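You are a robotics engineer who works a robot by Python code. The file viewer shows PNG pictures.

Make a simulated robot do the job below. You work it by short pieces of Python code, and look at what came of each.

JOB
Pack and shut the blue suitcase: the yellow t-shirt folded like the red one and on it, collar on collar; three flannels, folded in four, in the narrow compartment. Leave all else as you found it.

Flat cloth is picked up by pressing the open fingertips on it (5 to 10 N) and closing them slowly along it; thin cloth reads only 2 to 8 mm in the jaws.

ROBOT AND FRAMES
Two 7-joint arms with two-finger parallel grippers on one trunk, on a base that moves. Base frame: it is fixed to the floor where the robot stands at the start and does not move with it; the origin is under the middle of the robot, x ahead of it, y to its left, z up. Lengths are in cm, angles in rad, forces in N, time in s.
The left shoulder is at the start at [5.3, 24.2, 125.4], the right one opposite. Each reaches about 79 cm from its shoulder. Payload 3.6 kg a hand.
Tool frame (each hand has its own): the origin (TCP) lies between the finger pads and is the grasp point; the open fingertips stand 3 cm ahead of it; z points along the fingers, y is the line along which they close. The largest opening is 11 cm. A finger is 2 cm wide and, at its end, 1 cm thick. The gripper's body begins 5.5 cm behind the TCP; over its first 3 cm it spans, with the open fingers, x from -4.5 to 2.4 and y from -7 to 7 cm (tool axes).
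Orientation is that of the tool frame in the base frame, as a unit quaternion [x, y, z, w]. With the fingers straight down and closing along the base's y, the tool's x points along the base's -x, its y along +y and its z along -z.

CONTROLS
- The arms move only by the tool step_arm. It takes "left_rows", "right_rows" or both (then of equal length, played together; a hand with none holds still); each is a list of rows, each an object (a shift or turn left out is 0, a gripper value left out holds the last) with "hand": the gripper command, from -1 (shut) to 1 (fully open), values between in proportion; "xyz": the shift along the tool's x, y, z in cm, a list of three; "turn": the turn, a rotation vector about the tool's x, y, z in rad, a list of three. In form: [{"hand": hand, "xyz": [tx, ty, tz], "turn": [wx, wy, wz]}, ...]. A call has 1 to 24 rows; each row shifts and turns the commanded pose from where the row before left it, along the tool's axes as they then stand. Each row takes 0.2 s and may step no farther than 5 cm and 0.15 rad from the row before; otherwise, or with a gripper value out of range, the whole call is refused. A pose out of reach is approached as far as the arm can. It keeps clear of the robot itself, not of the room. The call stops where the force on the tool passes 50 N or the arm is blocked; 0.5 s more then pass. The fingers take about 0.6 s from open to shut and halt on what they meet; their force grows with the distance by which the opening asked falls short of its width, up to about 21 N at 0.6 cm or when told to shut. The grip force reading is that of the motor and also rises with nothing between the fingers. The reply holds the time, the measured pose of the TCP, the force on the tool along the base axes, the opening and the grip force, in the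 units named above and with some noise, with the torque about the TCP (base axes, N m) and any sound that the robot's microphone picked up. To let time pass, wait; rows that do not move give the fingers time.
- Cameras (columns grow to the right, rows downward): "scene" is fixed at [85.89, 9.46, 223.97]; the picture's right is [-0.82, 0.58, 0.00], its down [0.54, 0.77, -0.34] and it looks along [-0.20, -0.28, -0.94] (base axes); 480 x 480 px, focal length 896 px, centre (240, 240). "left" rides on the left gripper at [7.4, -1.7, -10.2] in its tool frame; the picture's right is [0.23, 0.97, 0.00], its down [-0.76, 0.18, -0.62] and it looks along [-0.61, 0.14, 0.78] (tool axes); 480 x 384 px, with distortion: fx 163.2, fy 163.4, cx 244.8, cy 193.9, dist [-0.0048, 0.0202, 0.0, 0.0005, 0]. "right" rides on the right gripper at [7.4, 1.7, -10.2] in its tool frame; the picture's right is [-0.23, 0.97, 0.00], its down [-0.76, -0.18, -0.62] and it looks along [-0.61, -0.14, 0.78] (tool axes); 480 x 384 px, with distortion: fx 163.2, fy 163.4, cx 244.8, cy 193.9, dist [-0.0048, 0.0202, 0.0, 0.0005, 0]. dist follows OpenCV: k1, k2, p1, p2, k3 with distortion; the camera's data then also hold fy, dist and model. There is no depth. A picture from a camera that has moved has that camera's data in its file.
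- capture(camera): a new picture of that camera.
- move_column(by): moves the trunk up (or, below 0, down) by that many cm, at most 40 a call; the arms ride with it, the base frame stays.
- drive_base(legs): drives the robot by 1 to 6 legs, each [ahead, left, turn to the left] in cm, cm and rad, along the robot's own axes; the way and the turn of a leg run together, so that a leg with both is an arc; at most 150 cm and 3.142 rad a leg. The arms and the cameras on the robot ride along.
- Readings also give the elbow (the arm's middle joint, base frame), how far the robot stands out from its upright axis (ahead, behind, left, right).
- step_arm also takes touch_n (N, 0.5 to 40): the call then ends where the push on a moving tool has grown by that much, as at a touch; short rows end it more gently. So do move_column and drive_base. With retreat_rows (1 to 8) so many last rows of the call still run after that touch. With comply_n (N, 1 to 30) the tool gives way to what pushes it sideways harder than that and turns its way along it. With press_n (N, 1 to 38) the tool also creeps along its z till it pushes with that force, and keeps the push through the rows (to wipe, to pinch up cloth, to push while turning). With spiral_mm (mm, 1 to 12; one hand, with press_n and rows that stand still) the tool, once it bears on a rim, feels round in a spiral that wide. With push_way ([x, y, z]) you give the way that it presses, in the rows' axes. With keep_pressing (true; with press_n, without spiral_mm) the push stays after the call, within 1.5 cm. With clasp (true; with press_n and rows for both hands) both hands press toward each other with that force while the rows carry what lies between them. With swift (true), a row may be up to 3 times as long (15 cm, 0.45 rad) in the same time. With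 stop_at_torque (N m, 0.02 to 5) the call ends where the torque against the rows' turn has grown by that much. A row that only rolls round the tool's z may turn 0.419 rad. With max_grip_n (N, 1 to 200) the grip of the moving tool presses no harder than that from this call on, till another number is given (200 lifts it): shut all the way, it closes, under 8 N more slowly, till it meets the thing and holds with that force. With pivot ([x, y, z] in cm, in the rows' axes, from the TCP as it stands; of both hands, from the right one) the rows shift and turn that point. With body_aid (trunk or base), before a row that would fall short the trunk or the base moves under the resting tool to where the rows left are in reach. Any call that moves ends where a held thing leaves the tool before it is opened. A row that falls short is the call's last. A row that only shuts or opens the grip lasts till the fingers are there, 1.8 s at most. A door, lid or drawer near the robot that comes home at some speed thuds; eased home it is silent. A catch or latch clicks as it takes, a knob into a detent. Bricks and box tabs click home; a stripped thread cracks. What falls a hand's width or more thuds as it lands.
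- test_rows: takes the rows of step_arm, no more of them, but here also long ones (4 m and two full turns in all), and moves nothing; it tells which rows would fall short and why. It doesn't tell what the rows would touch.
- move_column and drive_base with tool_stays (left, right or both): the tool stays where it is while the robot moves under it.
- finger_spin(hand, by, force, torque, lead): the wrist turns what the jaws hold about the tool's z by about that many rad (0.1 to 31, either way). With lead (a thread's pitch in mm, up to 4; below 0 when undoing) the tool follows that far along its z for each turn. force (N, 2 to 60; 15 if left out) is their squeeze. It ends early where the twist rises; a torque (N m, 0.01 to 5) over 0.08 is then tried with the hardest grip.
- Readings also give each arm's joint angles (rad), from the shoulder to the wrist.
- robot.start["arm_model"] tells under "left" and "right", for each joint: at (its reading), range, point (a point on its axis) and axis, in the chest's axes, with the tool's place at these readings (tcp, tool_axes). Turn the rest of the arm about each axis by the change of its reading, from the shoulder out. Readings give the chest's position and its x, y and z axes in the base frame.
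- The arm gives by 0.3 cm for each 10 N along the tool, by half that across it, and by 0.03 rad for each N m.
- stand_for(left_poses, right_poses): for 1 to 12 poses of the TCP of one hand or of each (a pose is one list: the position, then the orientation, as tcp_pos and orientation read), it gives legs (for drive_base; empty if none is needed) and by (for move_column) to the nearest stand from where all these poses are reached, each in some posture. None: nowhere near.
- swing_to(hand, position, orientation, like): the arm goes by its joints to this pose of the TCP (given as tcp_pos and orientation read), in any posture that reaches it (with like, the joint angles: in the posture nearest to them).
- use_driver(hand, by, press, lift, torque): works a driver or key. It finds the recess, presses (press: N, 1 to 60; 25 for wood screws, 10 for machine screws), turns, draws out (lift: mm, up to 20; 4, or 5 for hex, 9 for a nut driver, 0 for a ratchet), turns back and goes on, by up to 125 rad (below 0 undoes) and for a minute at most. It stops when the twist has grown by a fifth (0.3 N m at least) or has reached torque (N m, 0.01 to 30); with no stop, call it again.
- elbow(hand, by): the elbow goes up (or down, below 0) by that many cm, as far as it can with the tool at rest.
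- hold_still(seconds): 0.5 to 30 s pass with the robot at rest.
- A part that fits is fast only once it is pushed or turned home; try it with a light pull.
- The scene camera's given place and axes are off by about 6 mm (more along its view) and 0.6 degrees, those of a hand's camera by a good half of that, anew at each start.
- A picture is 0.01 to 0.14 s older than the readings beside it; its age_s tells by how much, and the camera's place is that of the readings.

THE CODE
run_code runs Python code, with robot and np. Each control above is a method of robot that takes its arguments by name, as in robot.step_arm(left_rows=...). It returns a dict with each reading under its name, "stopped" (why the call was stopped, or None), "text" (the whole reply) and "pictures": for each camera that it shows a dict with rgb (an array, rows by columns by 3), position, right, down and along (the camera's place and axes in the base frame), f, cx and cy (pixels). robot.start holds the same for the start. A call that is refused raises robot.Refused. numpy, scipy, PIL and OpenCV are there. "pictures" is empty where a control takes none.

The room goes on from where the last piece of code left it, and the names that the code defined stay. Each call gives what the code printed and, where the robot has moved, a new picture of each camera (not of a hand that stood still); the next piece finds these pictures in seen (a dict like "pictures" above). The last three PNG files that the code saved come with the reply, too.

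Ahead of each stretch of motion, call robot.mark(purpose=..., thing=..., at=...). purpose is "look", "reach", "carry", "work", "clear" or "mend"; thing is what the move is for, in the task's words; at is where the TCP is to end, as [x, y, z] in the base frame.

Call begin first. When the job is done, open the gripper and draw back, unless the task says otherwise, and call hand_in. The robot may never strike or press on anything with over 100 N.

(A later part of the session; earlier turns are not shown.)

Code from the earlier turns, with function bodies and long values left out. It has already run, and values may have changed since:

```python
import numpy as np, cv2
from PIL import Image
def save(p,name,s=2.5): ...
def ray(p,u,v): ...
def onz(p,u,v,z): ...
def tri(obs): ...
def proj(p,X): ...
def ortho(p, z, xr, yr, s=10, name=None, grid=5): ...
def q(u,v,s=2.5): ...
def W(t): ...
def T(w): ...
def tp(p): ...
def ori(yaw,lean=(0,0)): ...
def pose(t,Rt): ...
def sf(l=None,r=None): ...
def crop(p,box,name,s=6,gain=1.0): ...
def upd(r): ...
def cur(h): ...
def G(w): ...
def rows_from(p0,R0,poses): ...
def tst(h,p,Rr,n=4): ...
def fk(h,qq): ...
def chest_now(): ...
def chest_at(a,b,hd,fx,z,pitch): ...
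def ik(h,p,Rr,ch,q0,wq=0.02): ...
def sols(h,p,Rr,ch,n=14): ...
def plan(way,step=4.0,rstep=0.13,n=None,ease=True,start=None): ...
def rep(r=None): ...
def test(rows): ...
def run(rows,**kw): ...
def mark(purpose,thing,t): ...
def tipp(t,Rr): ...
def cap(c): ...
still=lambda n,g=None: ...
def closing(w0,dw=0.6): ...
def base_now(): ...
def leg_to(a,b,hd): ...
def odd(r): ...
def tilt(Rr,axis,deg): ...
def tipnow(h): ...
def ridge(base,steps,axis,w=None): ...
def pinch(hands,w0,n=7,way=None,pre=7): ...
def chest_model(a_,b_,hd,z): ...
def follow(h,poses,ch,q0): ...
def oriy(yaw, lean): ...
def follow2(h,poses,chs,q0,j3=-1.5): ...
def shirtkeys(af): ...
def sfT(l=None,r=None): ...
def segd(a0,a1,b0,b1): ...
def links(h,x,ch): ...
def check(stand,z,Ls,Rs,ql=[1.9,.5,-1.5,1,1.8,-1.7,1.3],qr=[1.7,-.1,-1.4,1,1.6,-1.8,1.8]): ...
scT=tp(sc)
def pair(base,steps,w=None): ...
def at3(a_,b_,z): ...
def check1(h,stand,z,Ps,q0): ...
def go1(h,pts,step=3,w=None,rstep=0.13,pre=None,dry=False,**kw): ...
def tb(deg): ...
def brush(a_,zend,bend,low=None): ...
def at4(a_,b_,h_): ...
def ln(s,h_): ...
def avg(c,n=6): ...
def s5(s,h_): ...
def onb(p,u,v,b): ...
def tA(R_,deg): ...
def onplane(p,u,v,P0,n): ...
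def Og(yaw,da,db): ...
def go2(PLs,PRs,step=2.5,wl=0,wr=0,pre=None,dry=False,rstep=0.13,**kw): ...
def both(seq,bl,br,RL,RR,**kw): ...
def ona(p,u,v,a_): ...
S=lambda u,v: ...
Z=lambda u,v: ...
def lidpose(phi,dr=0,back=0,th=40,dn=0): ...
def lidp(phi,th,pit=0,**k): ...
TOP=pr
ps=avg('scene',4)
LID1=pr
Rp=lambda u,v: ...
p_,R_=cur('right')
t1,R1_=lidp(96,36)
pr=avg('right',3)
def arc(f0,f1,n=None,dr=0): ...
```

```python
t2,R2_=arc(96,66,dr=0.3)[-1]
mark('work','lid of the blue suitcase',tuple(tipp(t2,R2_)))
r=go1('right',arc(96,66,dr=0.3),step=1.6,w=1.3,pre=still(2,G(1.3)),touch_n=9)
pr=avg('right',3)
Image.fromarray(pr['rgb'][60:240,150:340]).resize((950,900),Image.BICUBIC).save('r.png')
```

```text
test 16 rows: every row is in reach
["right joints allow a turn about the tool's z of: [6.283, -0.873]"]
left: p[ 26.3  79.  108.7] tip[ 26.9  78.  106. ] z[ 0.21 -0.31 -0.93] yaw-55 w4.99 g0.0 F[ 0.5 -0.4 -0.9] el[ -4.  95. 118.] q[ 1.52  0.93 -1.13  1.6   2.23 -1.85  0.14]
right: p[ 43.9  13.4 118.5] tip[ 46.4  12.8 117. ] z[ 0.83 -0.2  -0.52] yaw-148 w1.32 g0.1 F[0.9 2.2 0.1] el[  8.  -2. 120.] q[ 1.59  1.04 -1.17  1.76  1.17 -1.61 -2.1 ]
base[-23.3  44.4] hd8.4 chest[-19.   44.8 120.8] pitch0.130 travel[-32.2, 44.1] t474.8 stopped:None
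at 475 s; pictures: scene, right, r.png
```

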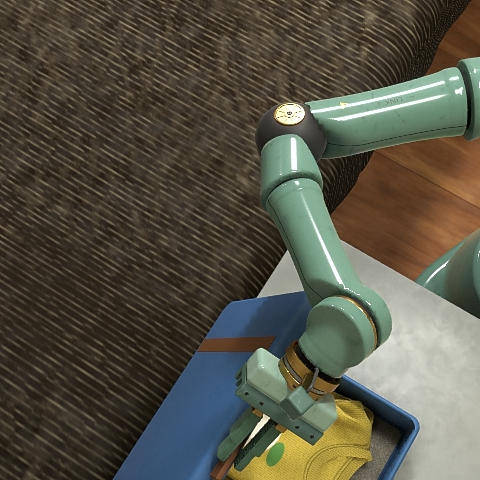

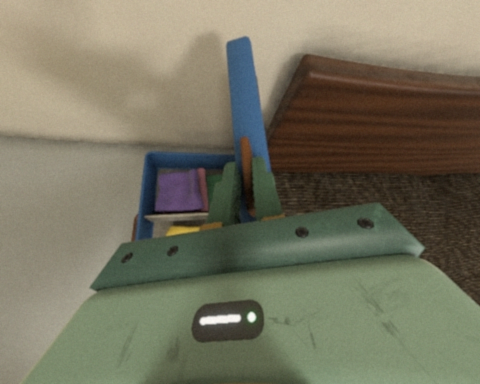

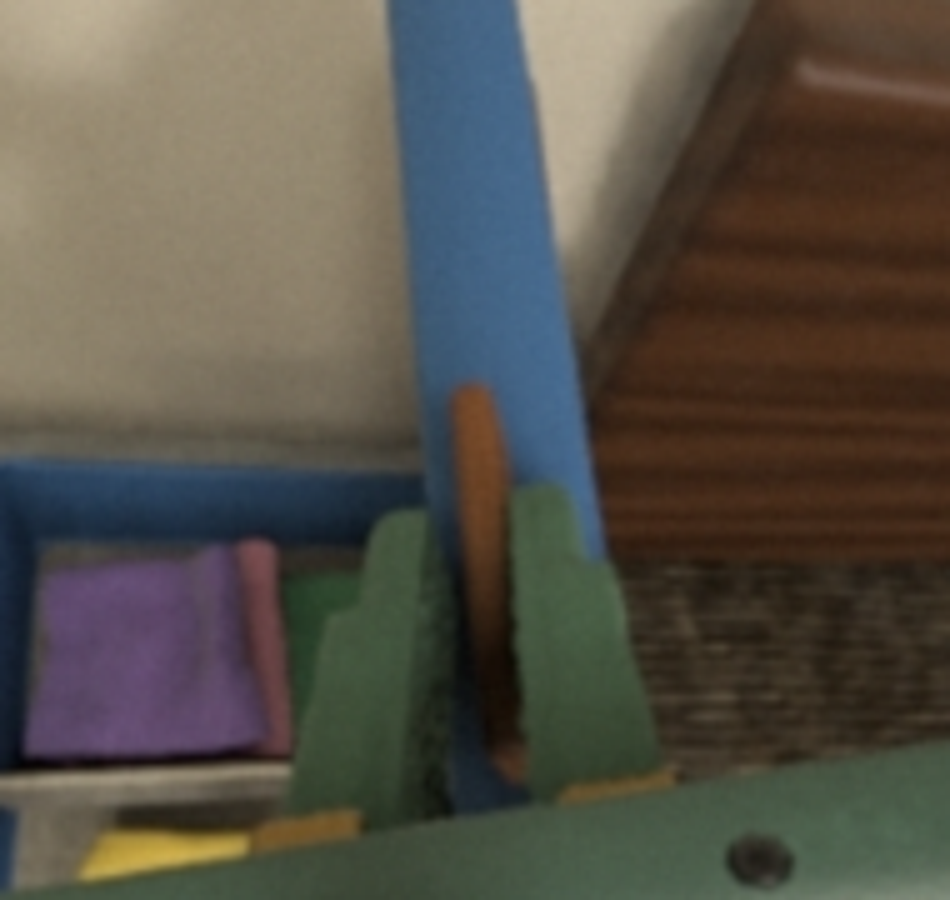

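```python
t2,R2_=arc(66,0,dr=0.3)[-1]
mark('work','lid of the blue suitcase',tuple(tipp(t2,R2_)))
r=go1('right',arc(66,6,dr=0.3),step=2.3,w=1.3)
pr=avg('right',3);pl=avg('left',3)
Image.fromarray(pr['rgb']).resize((1200,960),Image.BICUBIC).save('r.png')
Image.fromarray(pl['rgb'][120:260,80:260]).resize((1080,840),Image.BICUBIC).rotate(180).save('l.png')
```

```text
test 19 rows: every row is in reach
["right joints allow a turn about the tool's z of: [5.76, -1.222]"]
left: p[ 26.3  79.  108.7] tip[ 26.9  78.  106. ] z[ 0.21 -0.31 -0.93] yaw-55 w4.99 g0.1 F[ 0.3 -0.3 -1.2] el[ -4.  95. 118.] q[ 1.52  0.93 -1.13  1.6   2.23 -1.85  0.14]
right: p[43.9 35.8 91.2] tip[46.4 34.2 90.7] z[ 0.83 -0.53 -0.19] yaw-123 w1.27 g7.9 F[ 2.9  3.3 -1.6] el[ 15.  23. 107.] q[ 1.28  0.15 -1.77  1.05  0.61 -1.96 -1.96]
base[-23.3  44.4] hd8.4 chest[-19.   44.8 120.8] pitch0.130 travel[-32.2, 44.1] t479.0 stopped:None
at 479 s; pictures: scene, right, r.png, l.png
```

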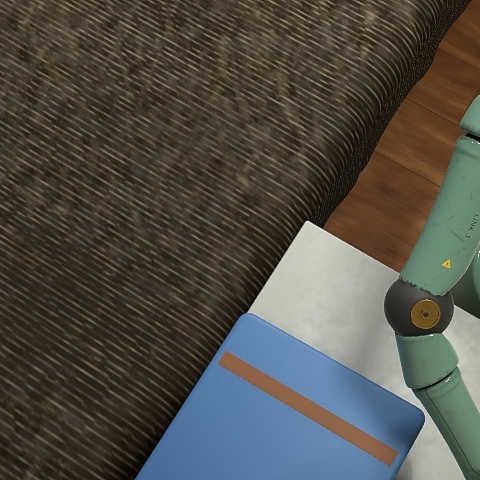

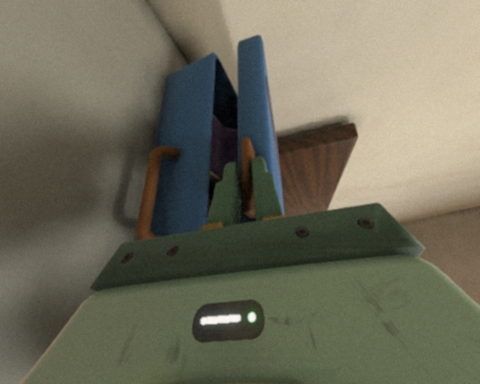

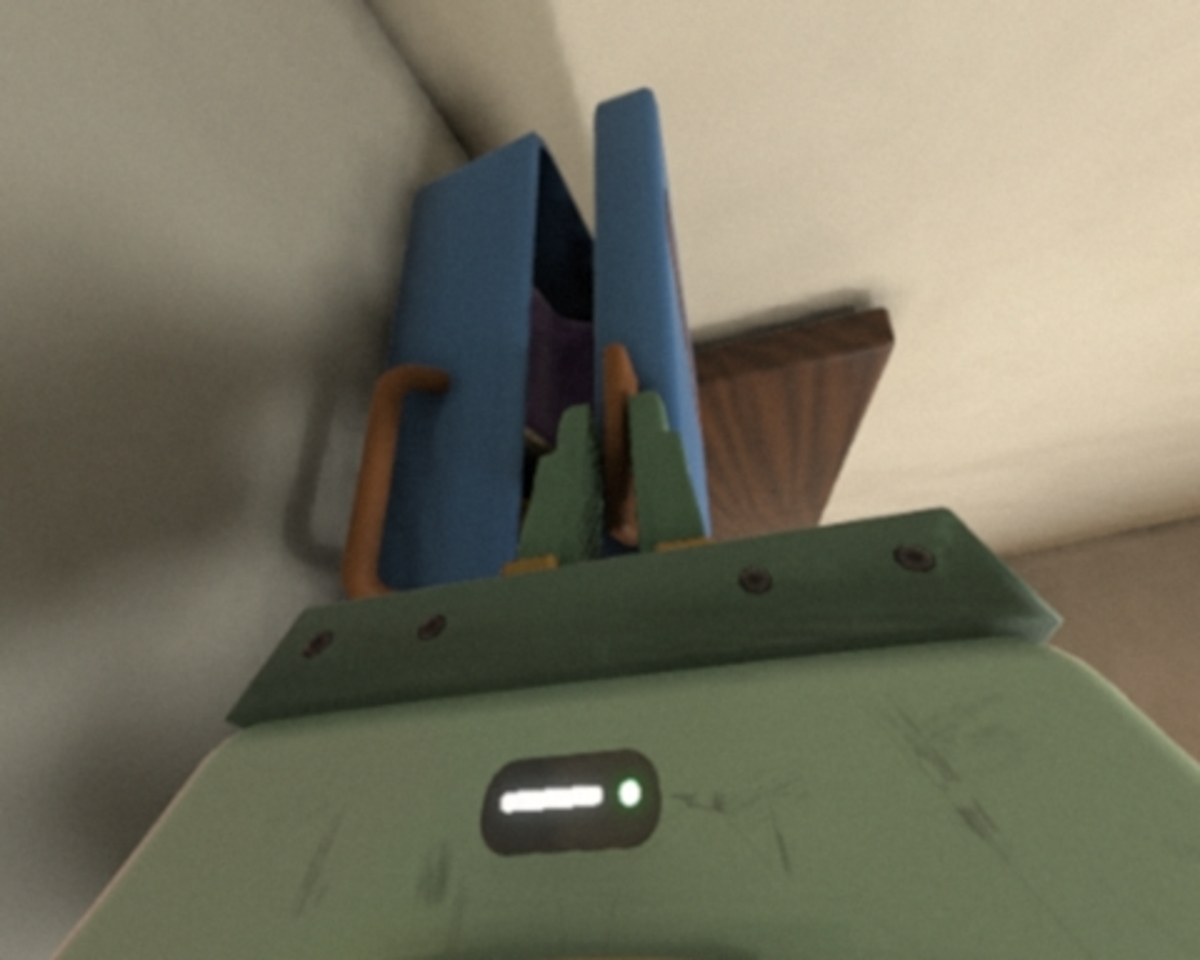

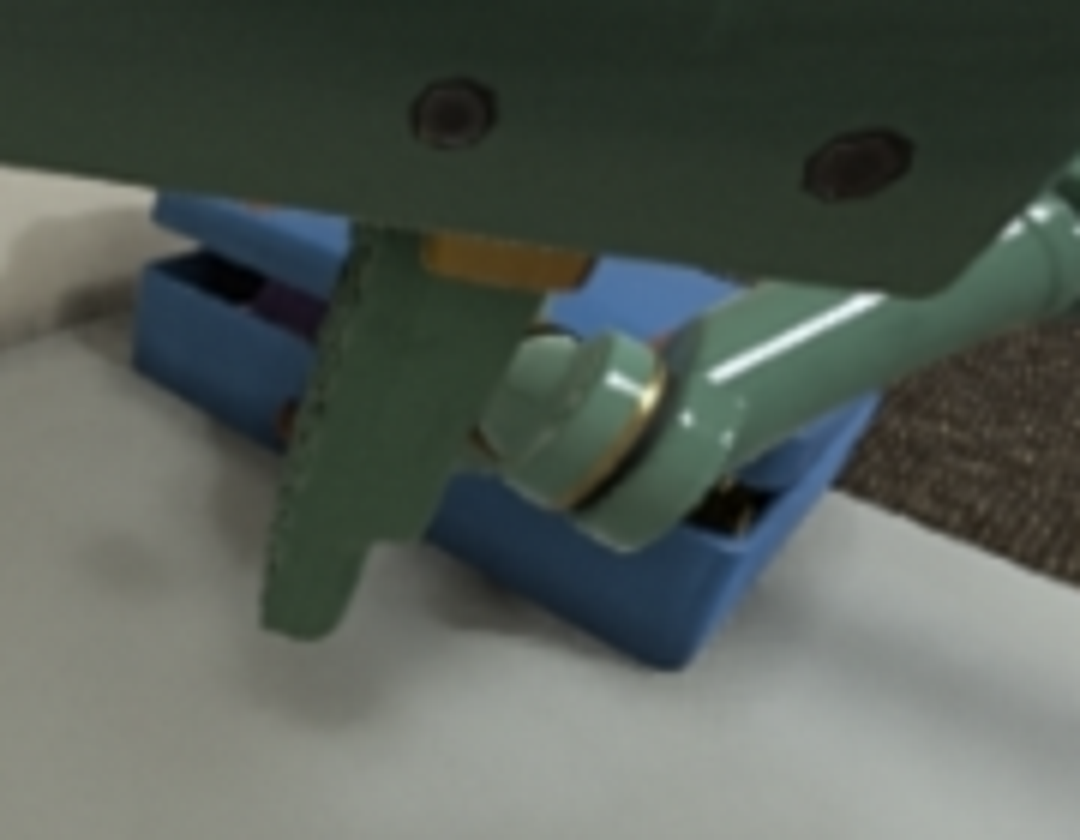

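```python
r=go1('right',[lidp(3,33,8,dr=0.3),lidp(0.5,33,7,dr=0.3),lidp(-1.6,33,6,dr=0.3)],step=0.6,w=1.65,touch_n=7)
print(r['text'].split('\n')[-1], [l for l in r['text'].split('\n') if 'sound' in l or 'click' in l or 'thud' in l])
pr=avg('right',3);pl=avg('left',3)
Image.fromarray(pr['rgb']).resize((1200,960),Image.BICUBIC).save('r.png')
Image.fromarray(pl['rgb'][120:260,80:260]).resize((1080,840),Image.BICUBIC).rotate(180).save('l.png')
```

```text
test 10 rows: every row is in reach
["right joints allow a turn about the tool's z of: [5.585, -1.047]", "stopped in row 10 (right hand): the force on the tool changed by as much as was asked; the commanded pose now lies on the row's line, as far along as the tool got"]
left: p[ 26.2  79.  108.7] tip[ 26.9  78.1 106. ] z[ 0.21 -0.31 -0.93] yaw-55 w4.99 g0.1 F[ 0.6 -0.1 -0.8] el[ -4.  95. 118.] q[ 1.52  0.93 -1.13  1.6   2.23 -1.85  0.14]
right: p[43.8 36.1 87.1] tip[46.3 34.5 86.8] z[ 0.83 -0.54 -0.1 ] yaw-123 w1.73 g2.2 F[1.  1.8 2.8] el[ 13.  28. 105.] q[ 1.2   0.01 -1.88  0.75  0.52 -1.85 -2.01]
base[-23.3  44.4] hd8.4 chest[-19.1  44.8 120.8] pitch0.129 travel[-32.2, 44.1] t481.8 stopped:stopped in row 10 (right hand): the force on the tool changed by as much as was asked; the commanded pose now lies on the row's line, as far along as the tool got
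stopped in row 10 (right hand): the force on the tool changed by as much as was asked; the commanded pose now lies on the row's line, as far along as the tool got []
at 482 s; pictures: scene, right, r.png, l.png
```

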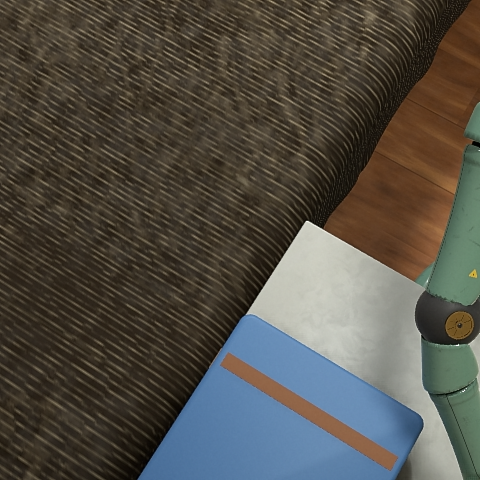

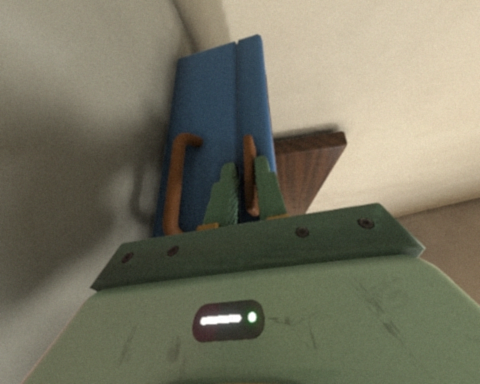

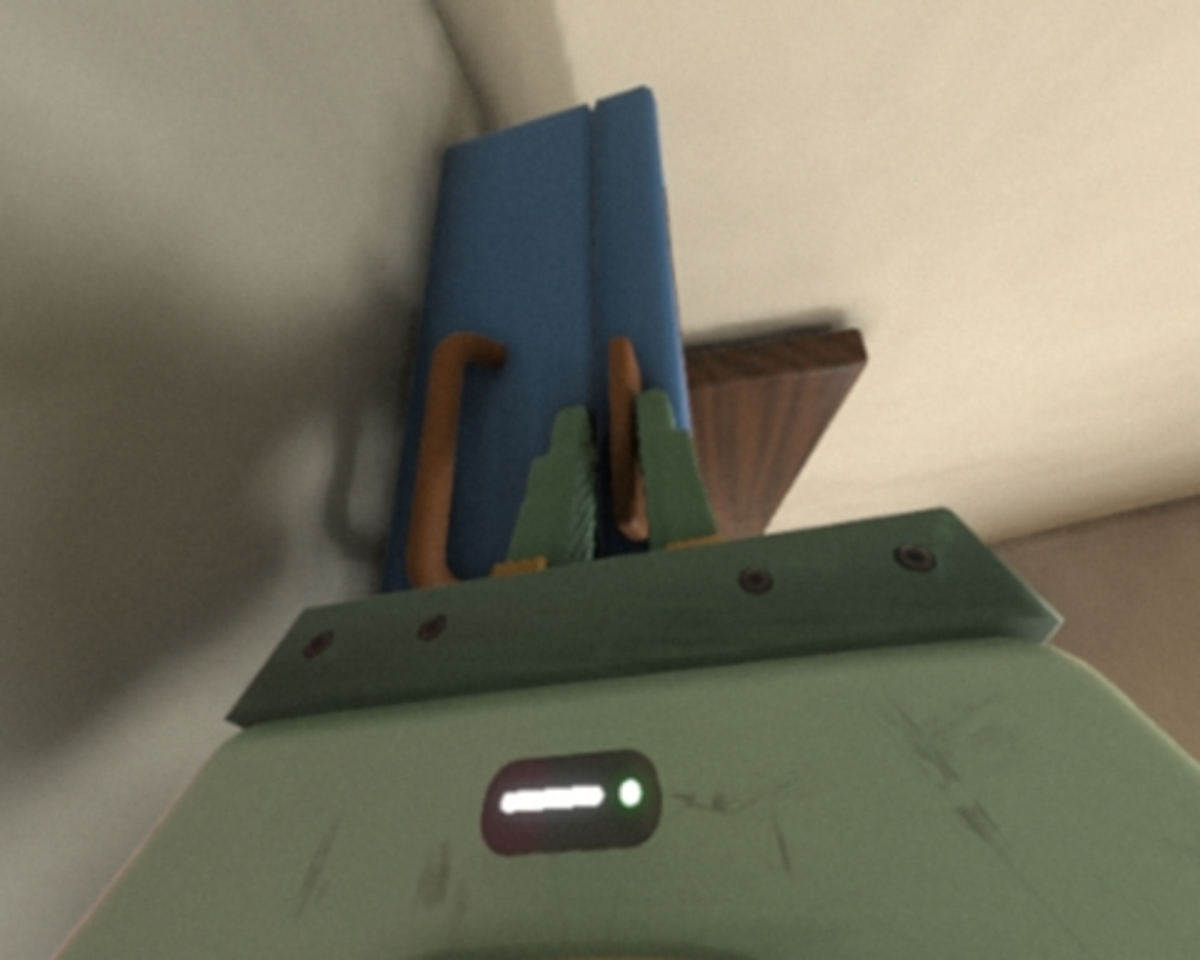

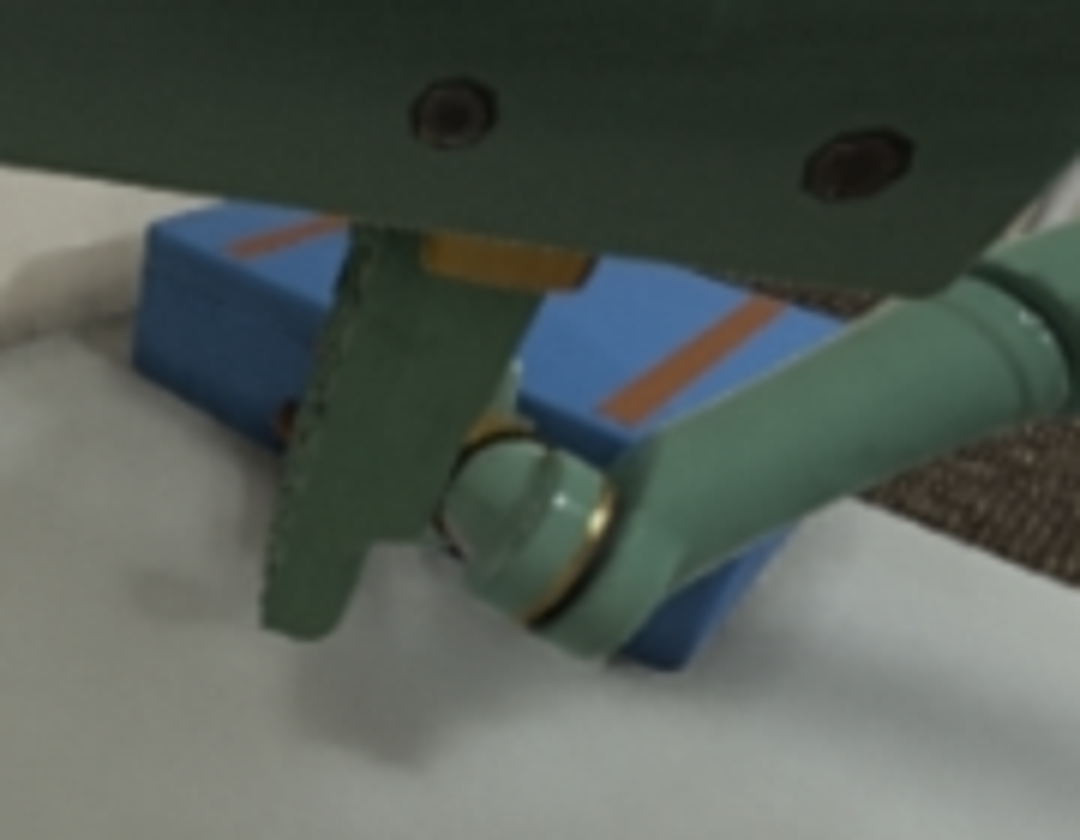

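```python
pr=avg('right',8)
im=pr['rgb'][25:175,205:275].astype(float);im=np.clip((im-15)*2.2,0,255).astype(np.uint8)
Image.fromarray(im).resize((490,1050),Image.BICUBIC).save('seam.png')
Rf=lidp(35,30,8)[1]
mark('clear','lid of the blue suitcase',tuple(tipp((35,46,100),Rf)))
r=go1('right',[lidp(0,33,6,dr=0.6,back=2)+(3.2,),lidp(0.5,33,6,dr=2,back=6)+(4,),((35,46,100),Rf,8)],step=2.8,pre=still(1,G(3.2)))
pr=avg('right',4);pl=avg('left',4);ps=avg('scene',4)
Image.fromarray(pr['rgb']).resize((1200,960),Image.BICUBIC).save('r.png')
A=ortho(scT,85.4,(0,52),(-10,42),11);B=ortho(ps,89.4,(0,52),(-10,42),11)
Image.fromarray(np.hstack([A,B])).save('os.png')
```

```text
test 11 rows: every row is in reach
["right joints allow a turn about the tool's z of: [3.316, -1.745]"]
left: p[ 26.3  79.  108.7] tip[ 26.9  78.1 106. ] z[ 0.21 -0.31 -0.93] yaw-55 w4.99 g0.1 F[ 0.6 -0.1 -1. ] el[ -4.  95. 118.] q[ 1.52  0.93 -1.13  1.6   2.23 -1.85  0.14]
right: p[ 32.5  46.8 101.3] tip[ 35.1  45.9 100.1] z[ 0.85 -0.32 -0.41] yaw-125 w8.04 g0.0 F[ 1.1  2.3 -0.2] el[ 12.  25. 103.] q[ 1.09  0.09 -1.25  1.65  0.77 -2.54 -1.68]
base[-23.3  44.4] hd8.4 chest[-19.   44.8 120.8] pitch0.130 travel[-32.2, 44.1] t484.7 stopped:None
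at 485 s; pictures: scene, right, seam.png, r.png, os.png
```

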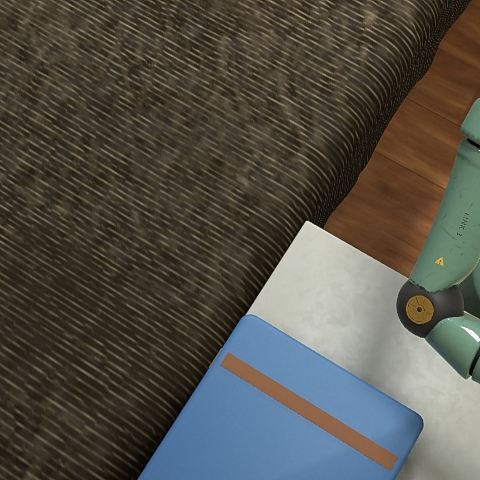

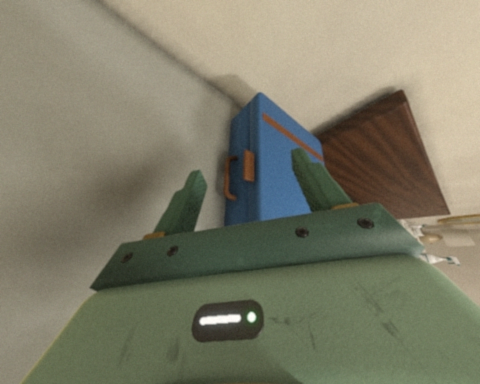

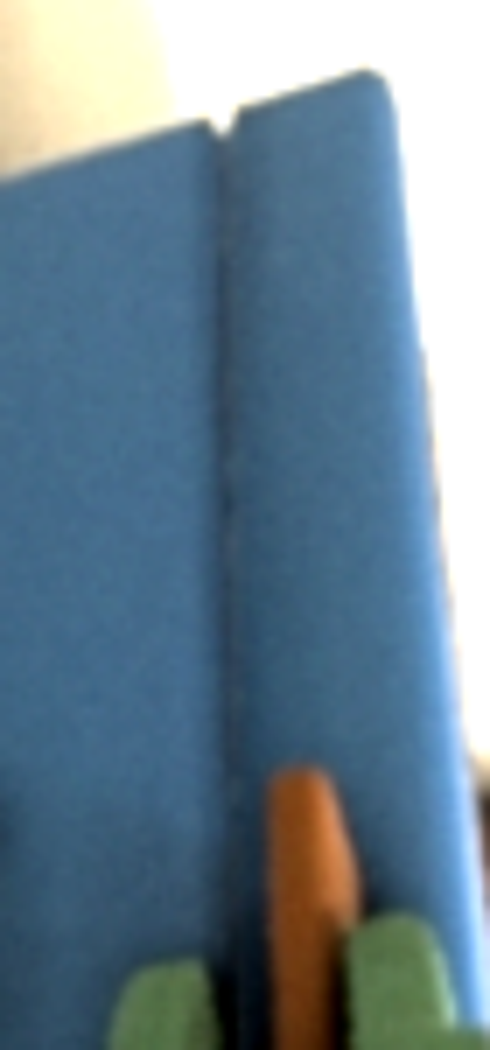

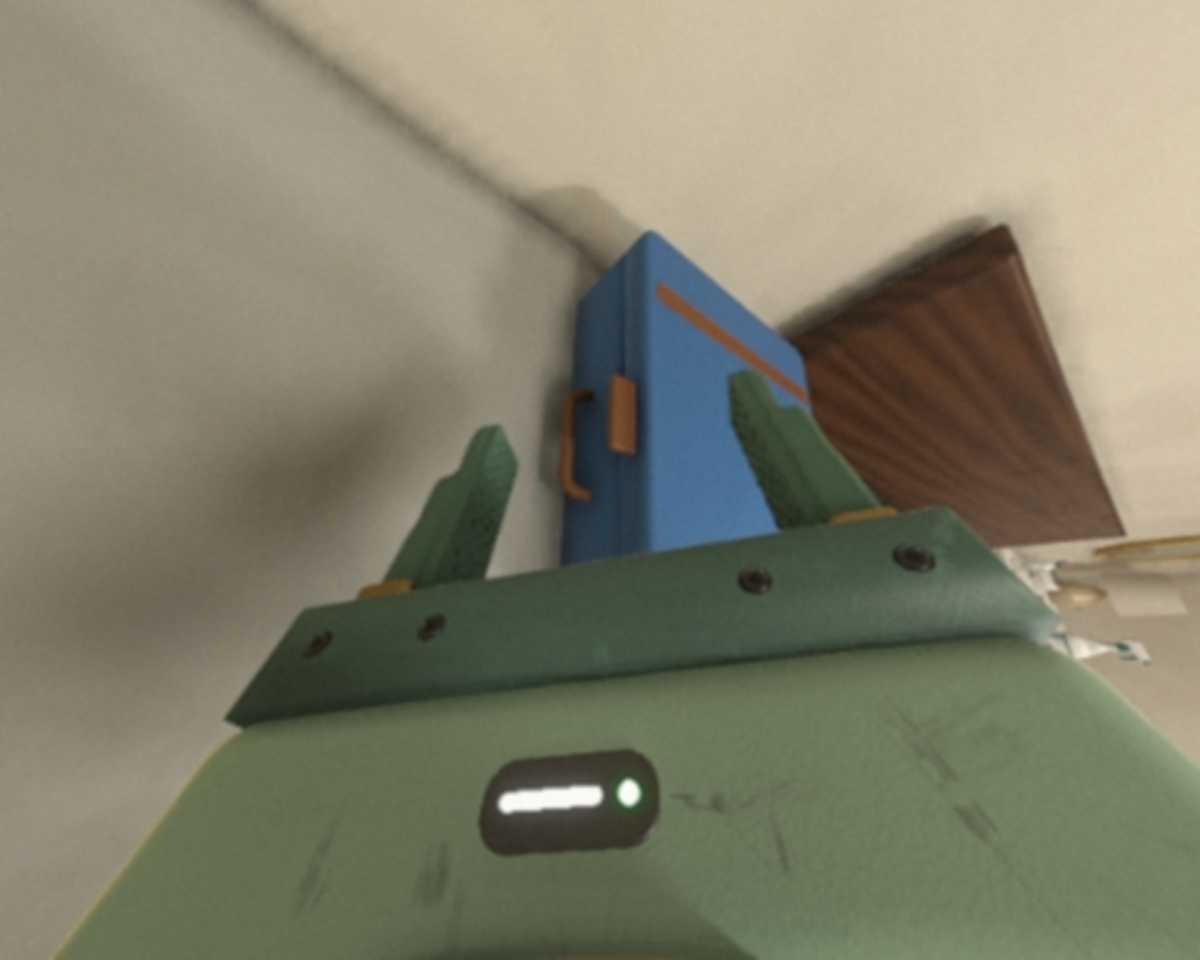

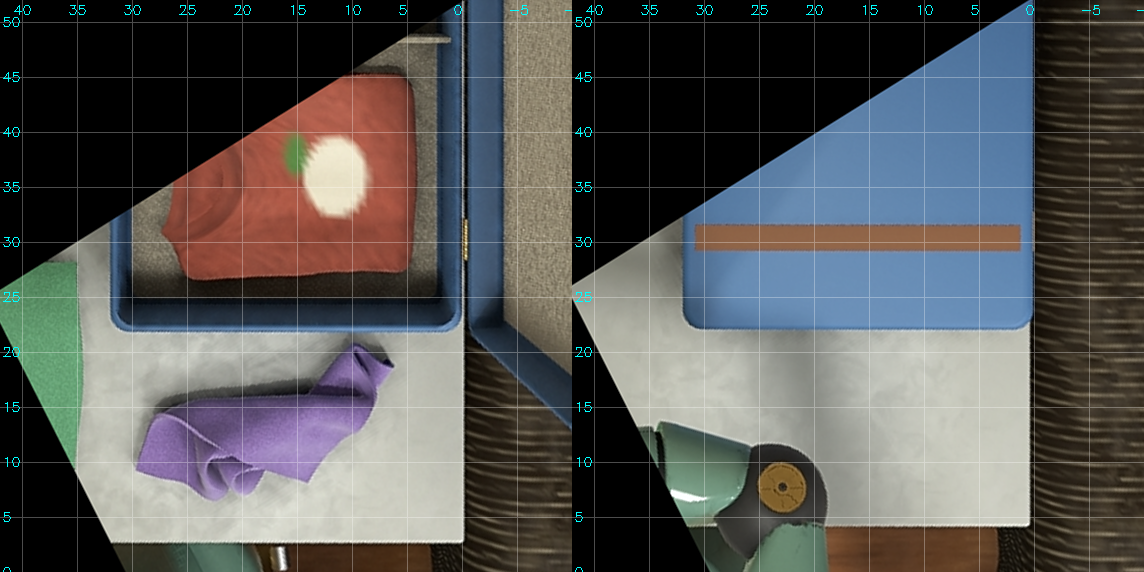

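Request:
hand_in()

```text
Handed in.
```

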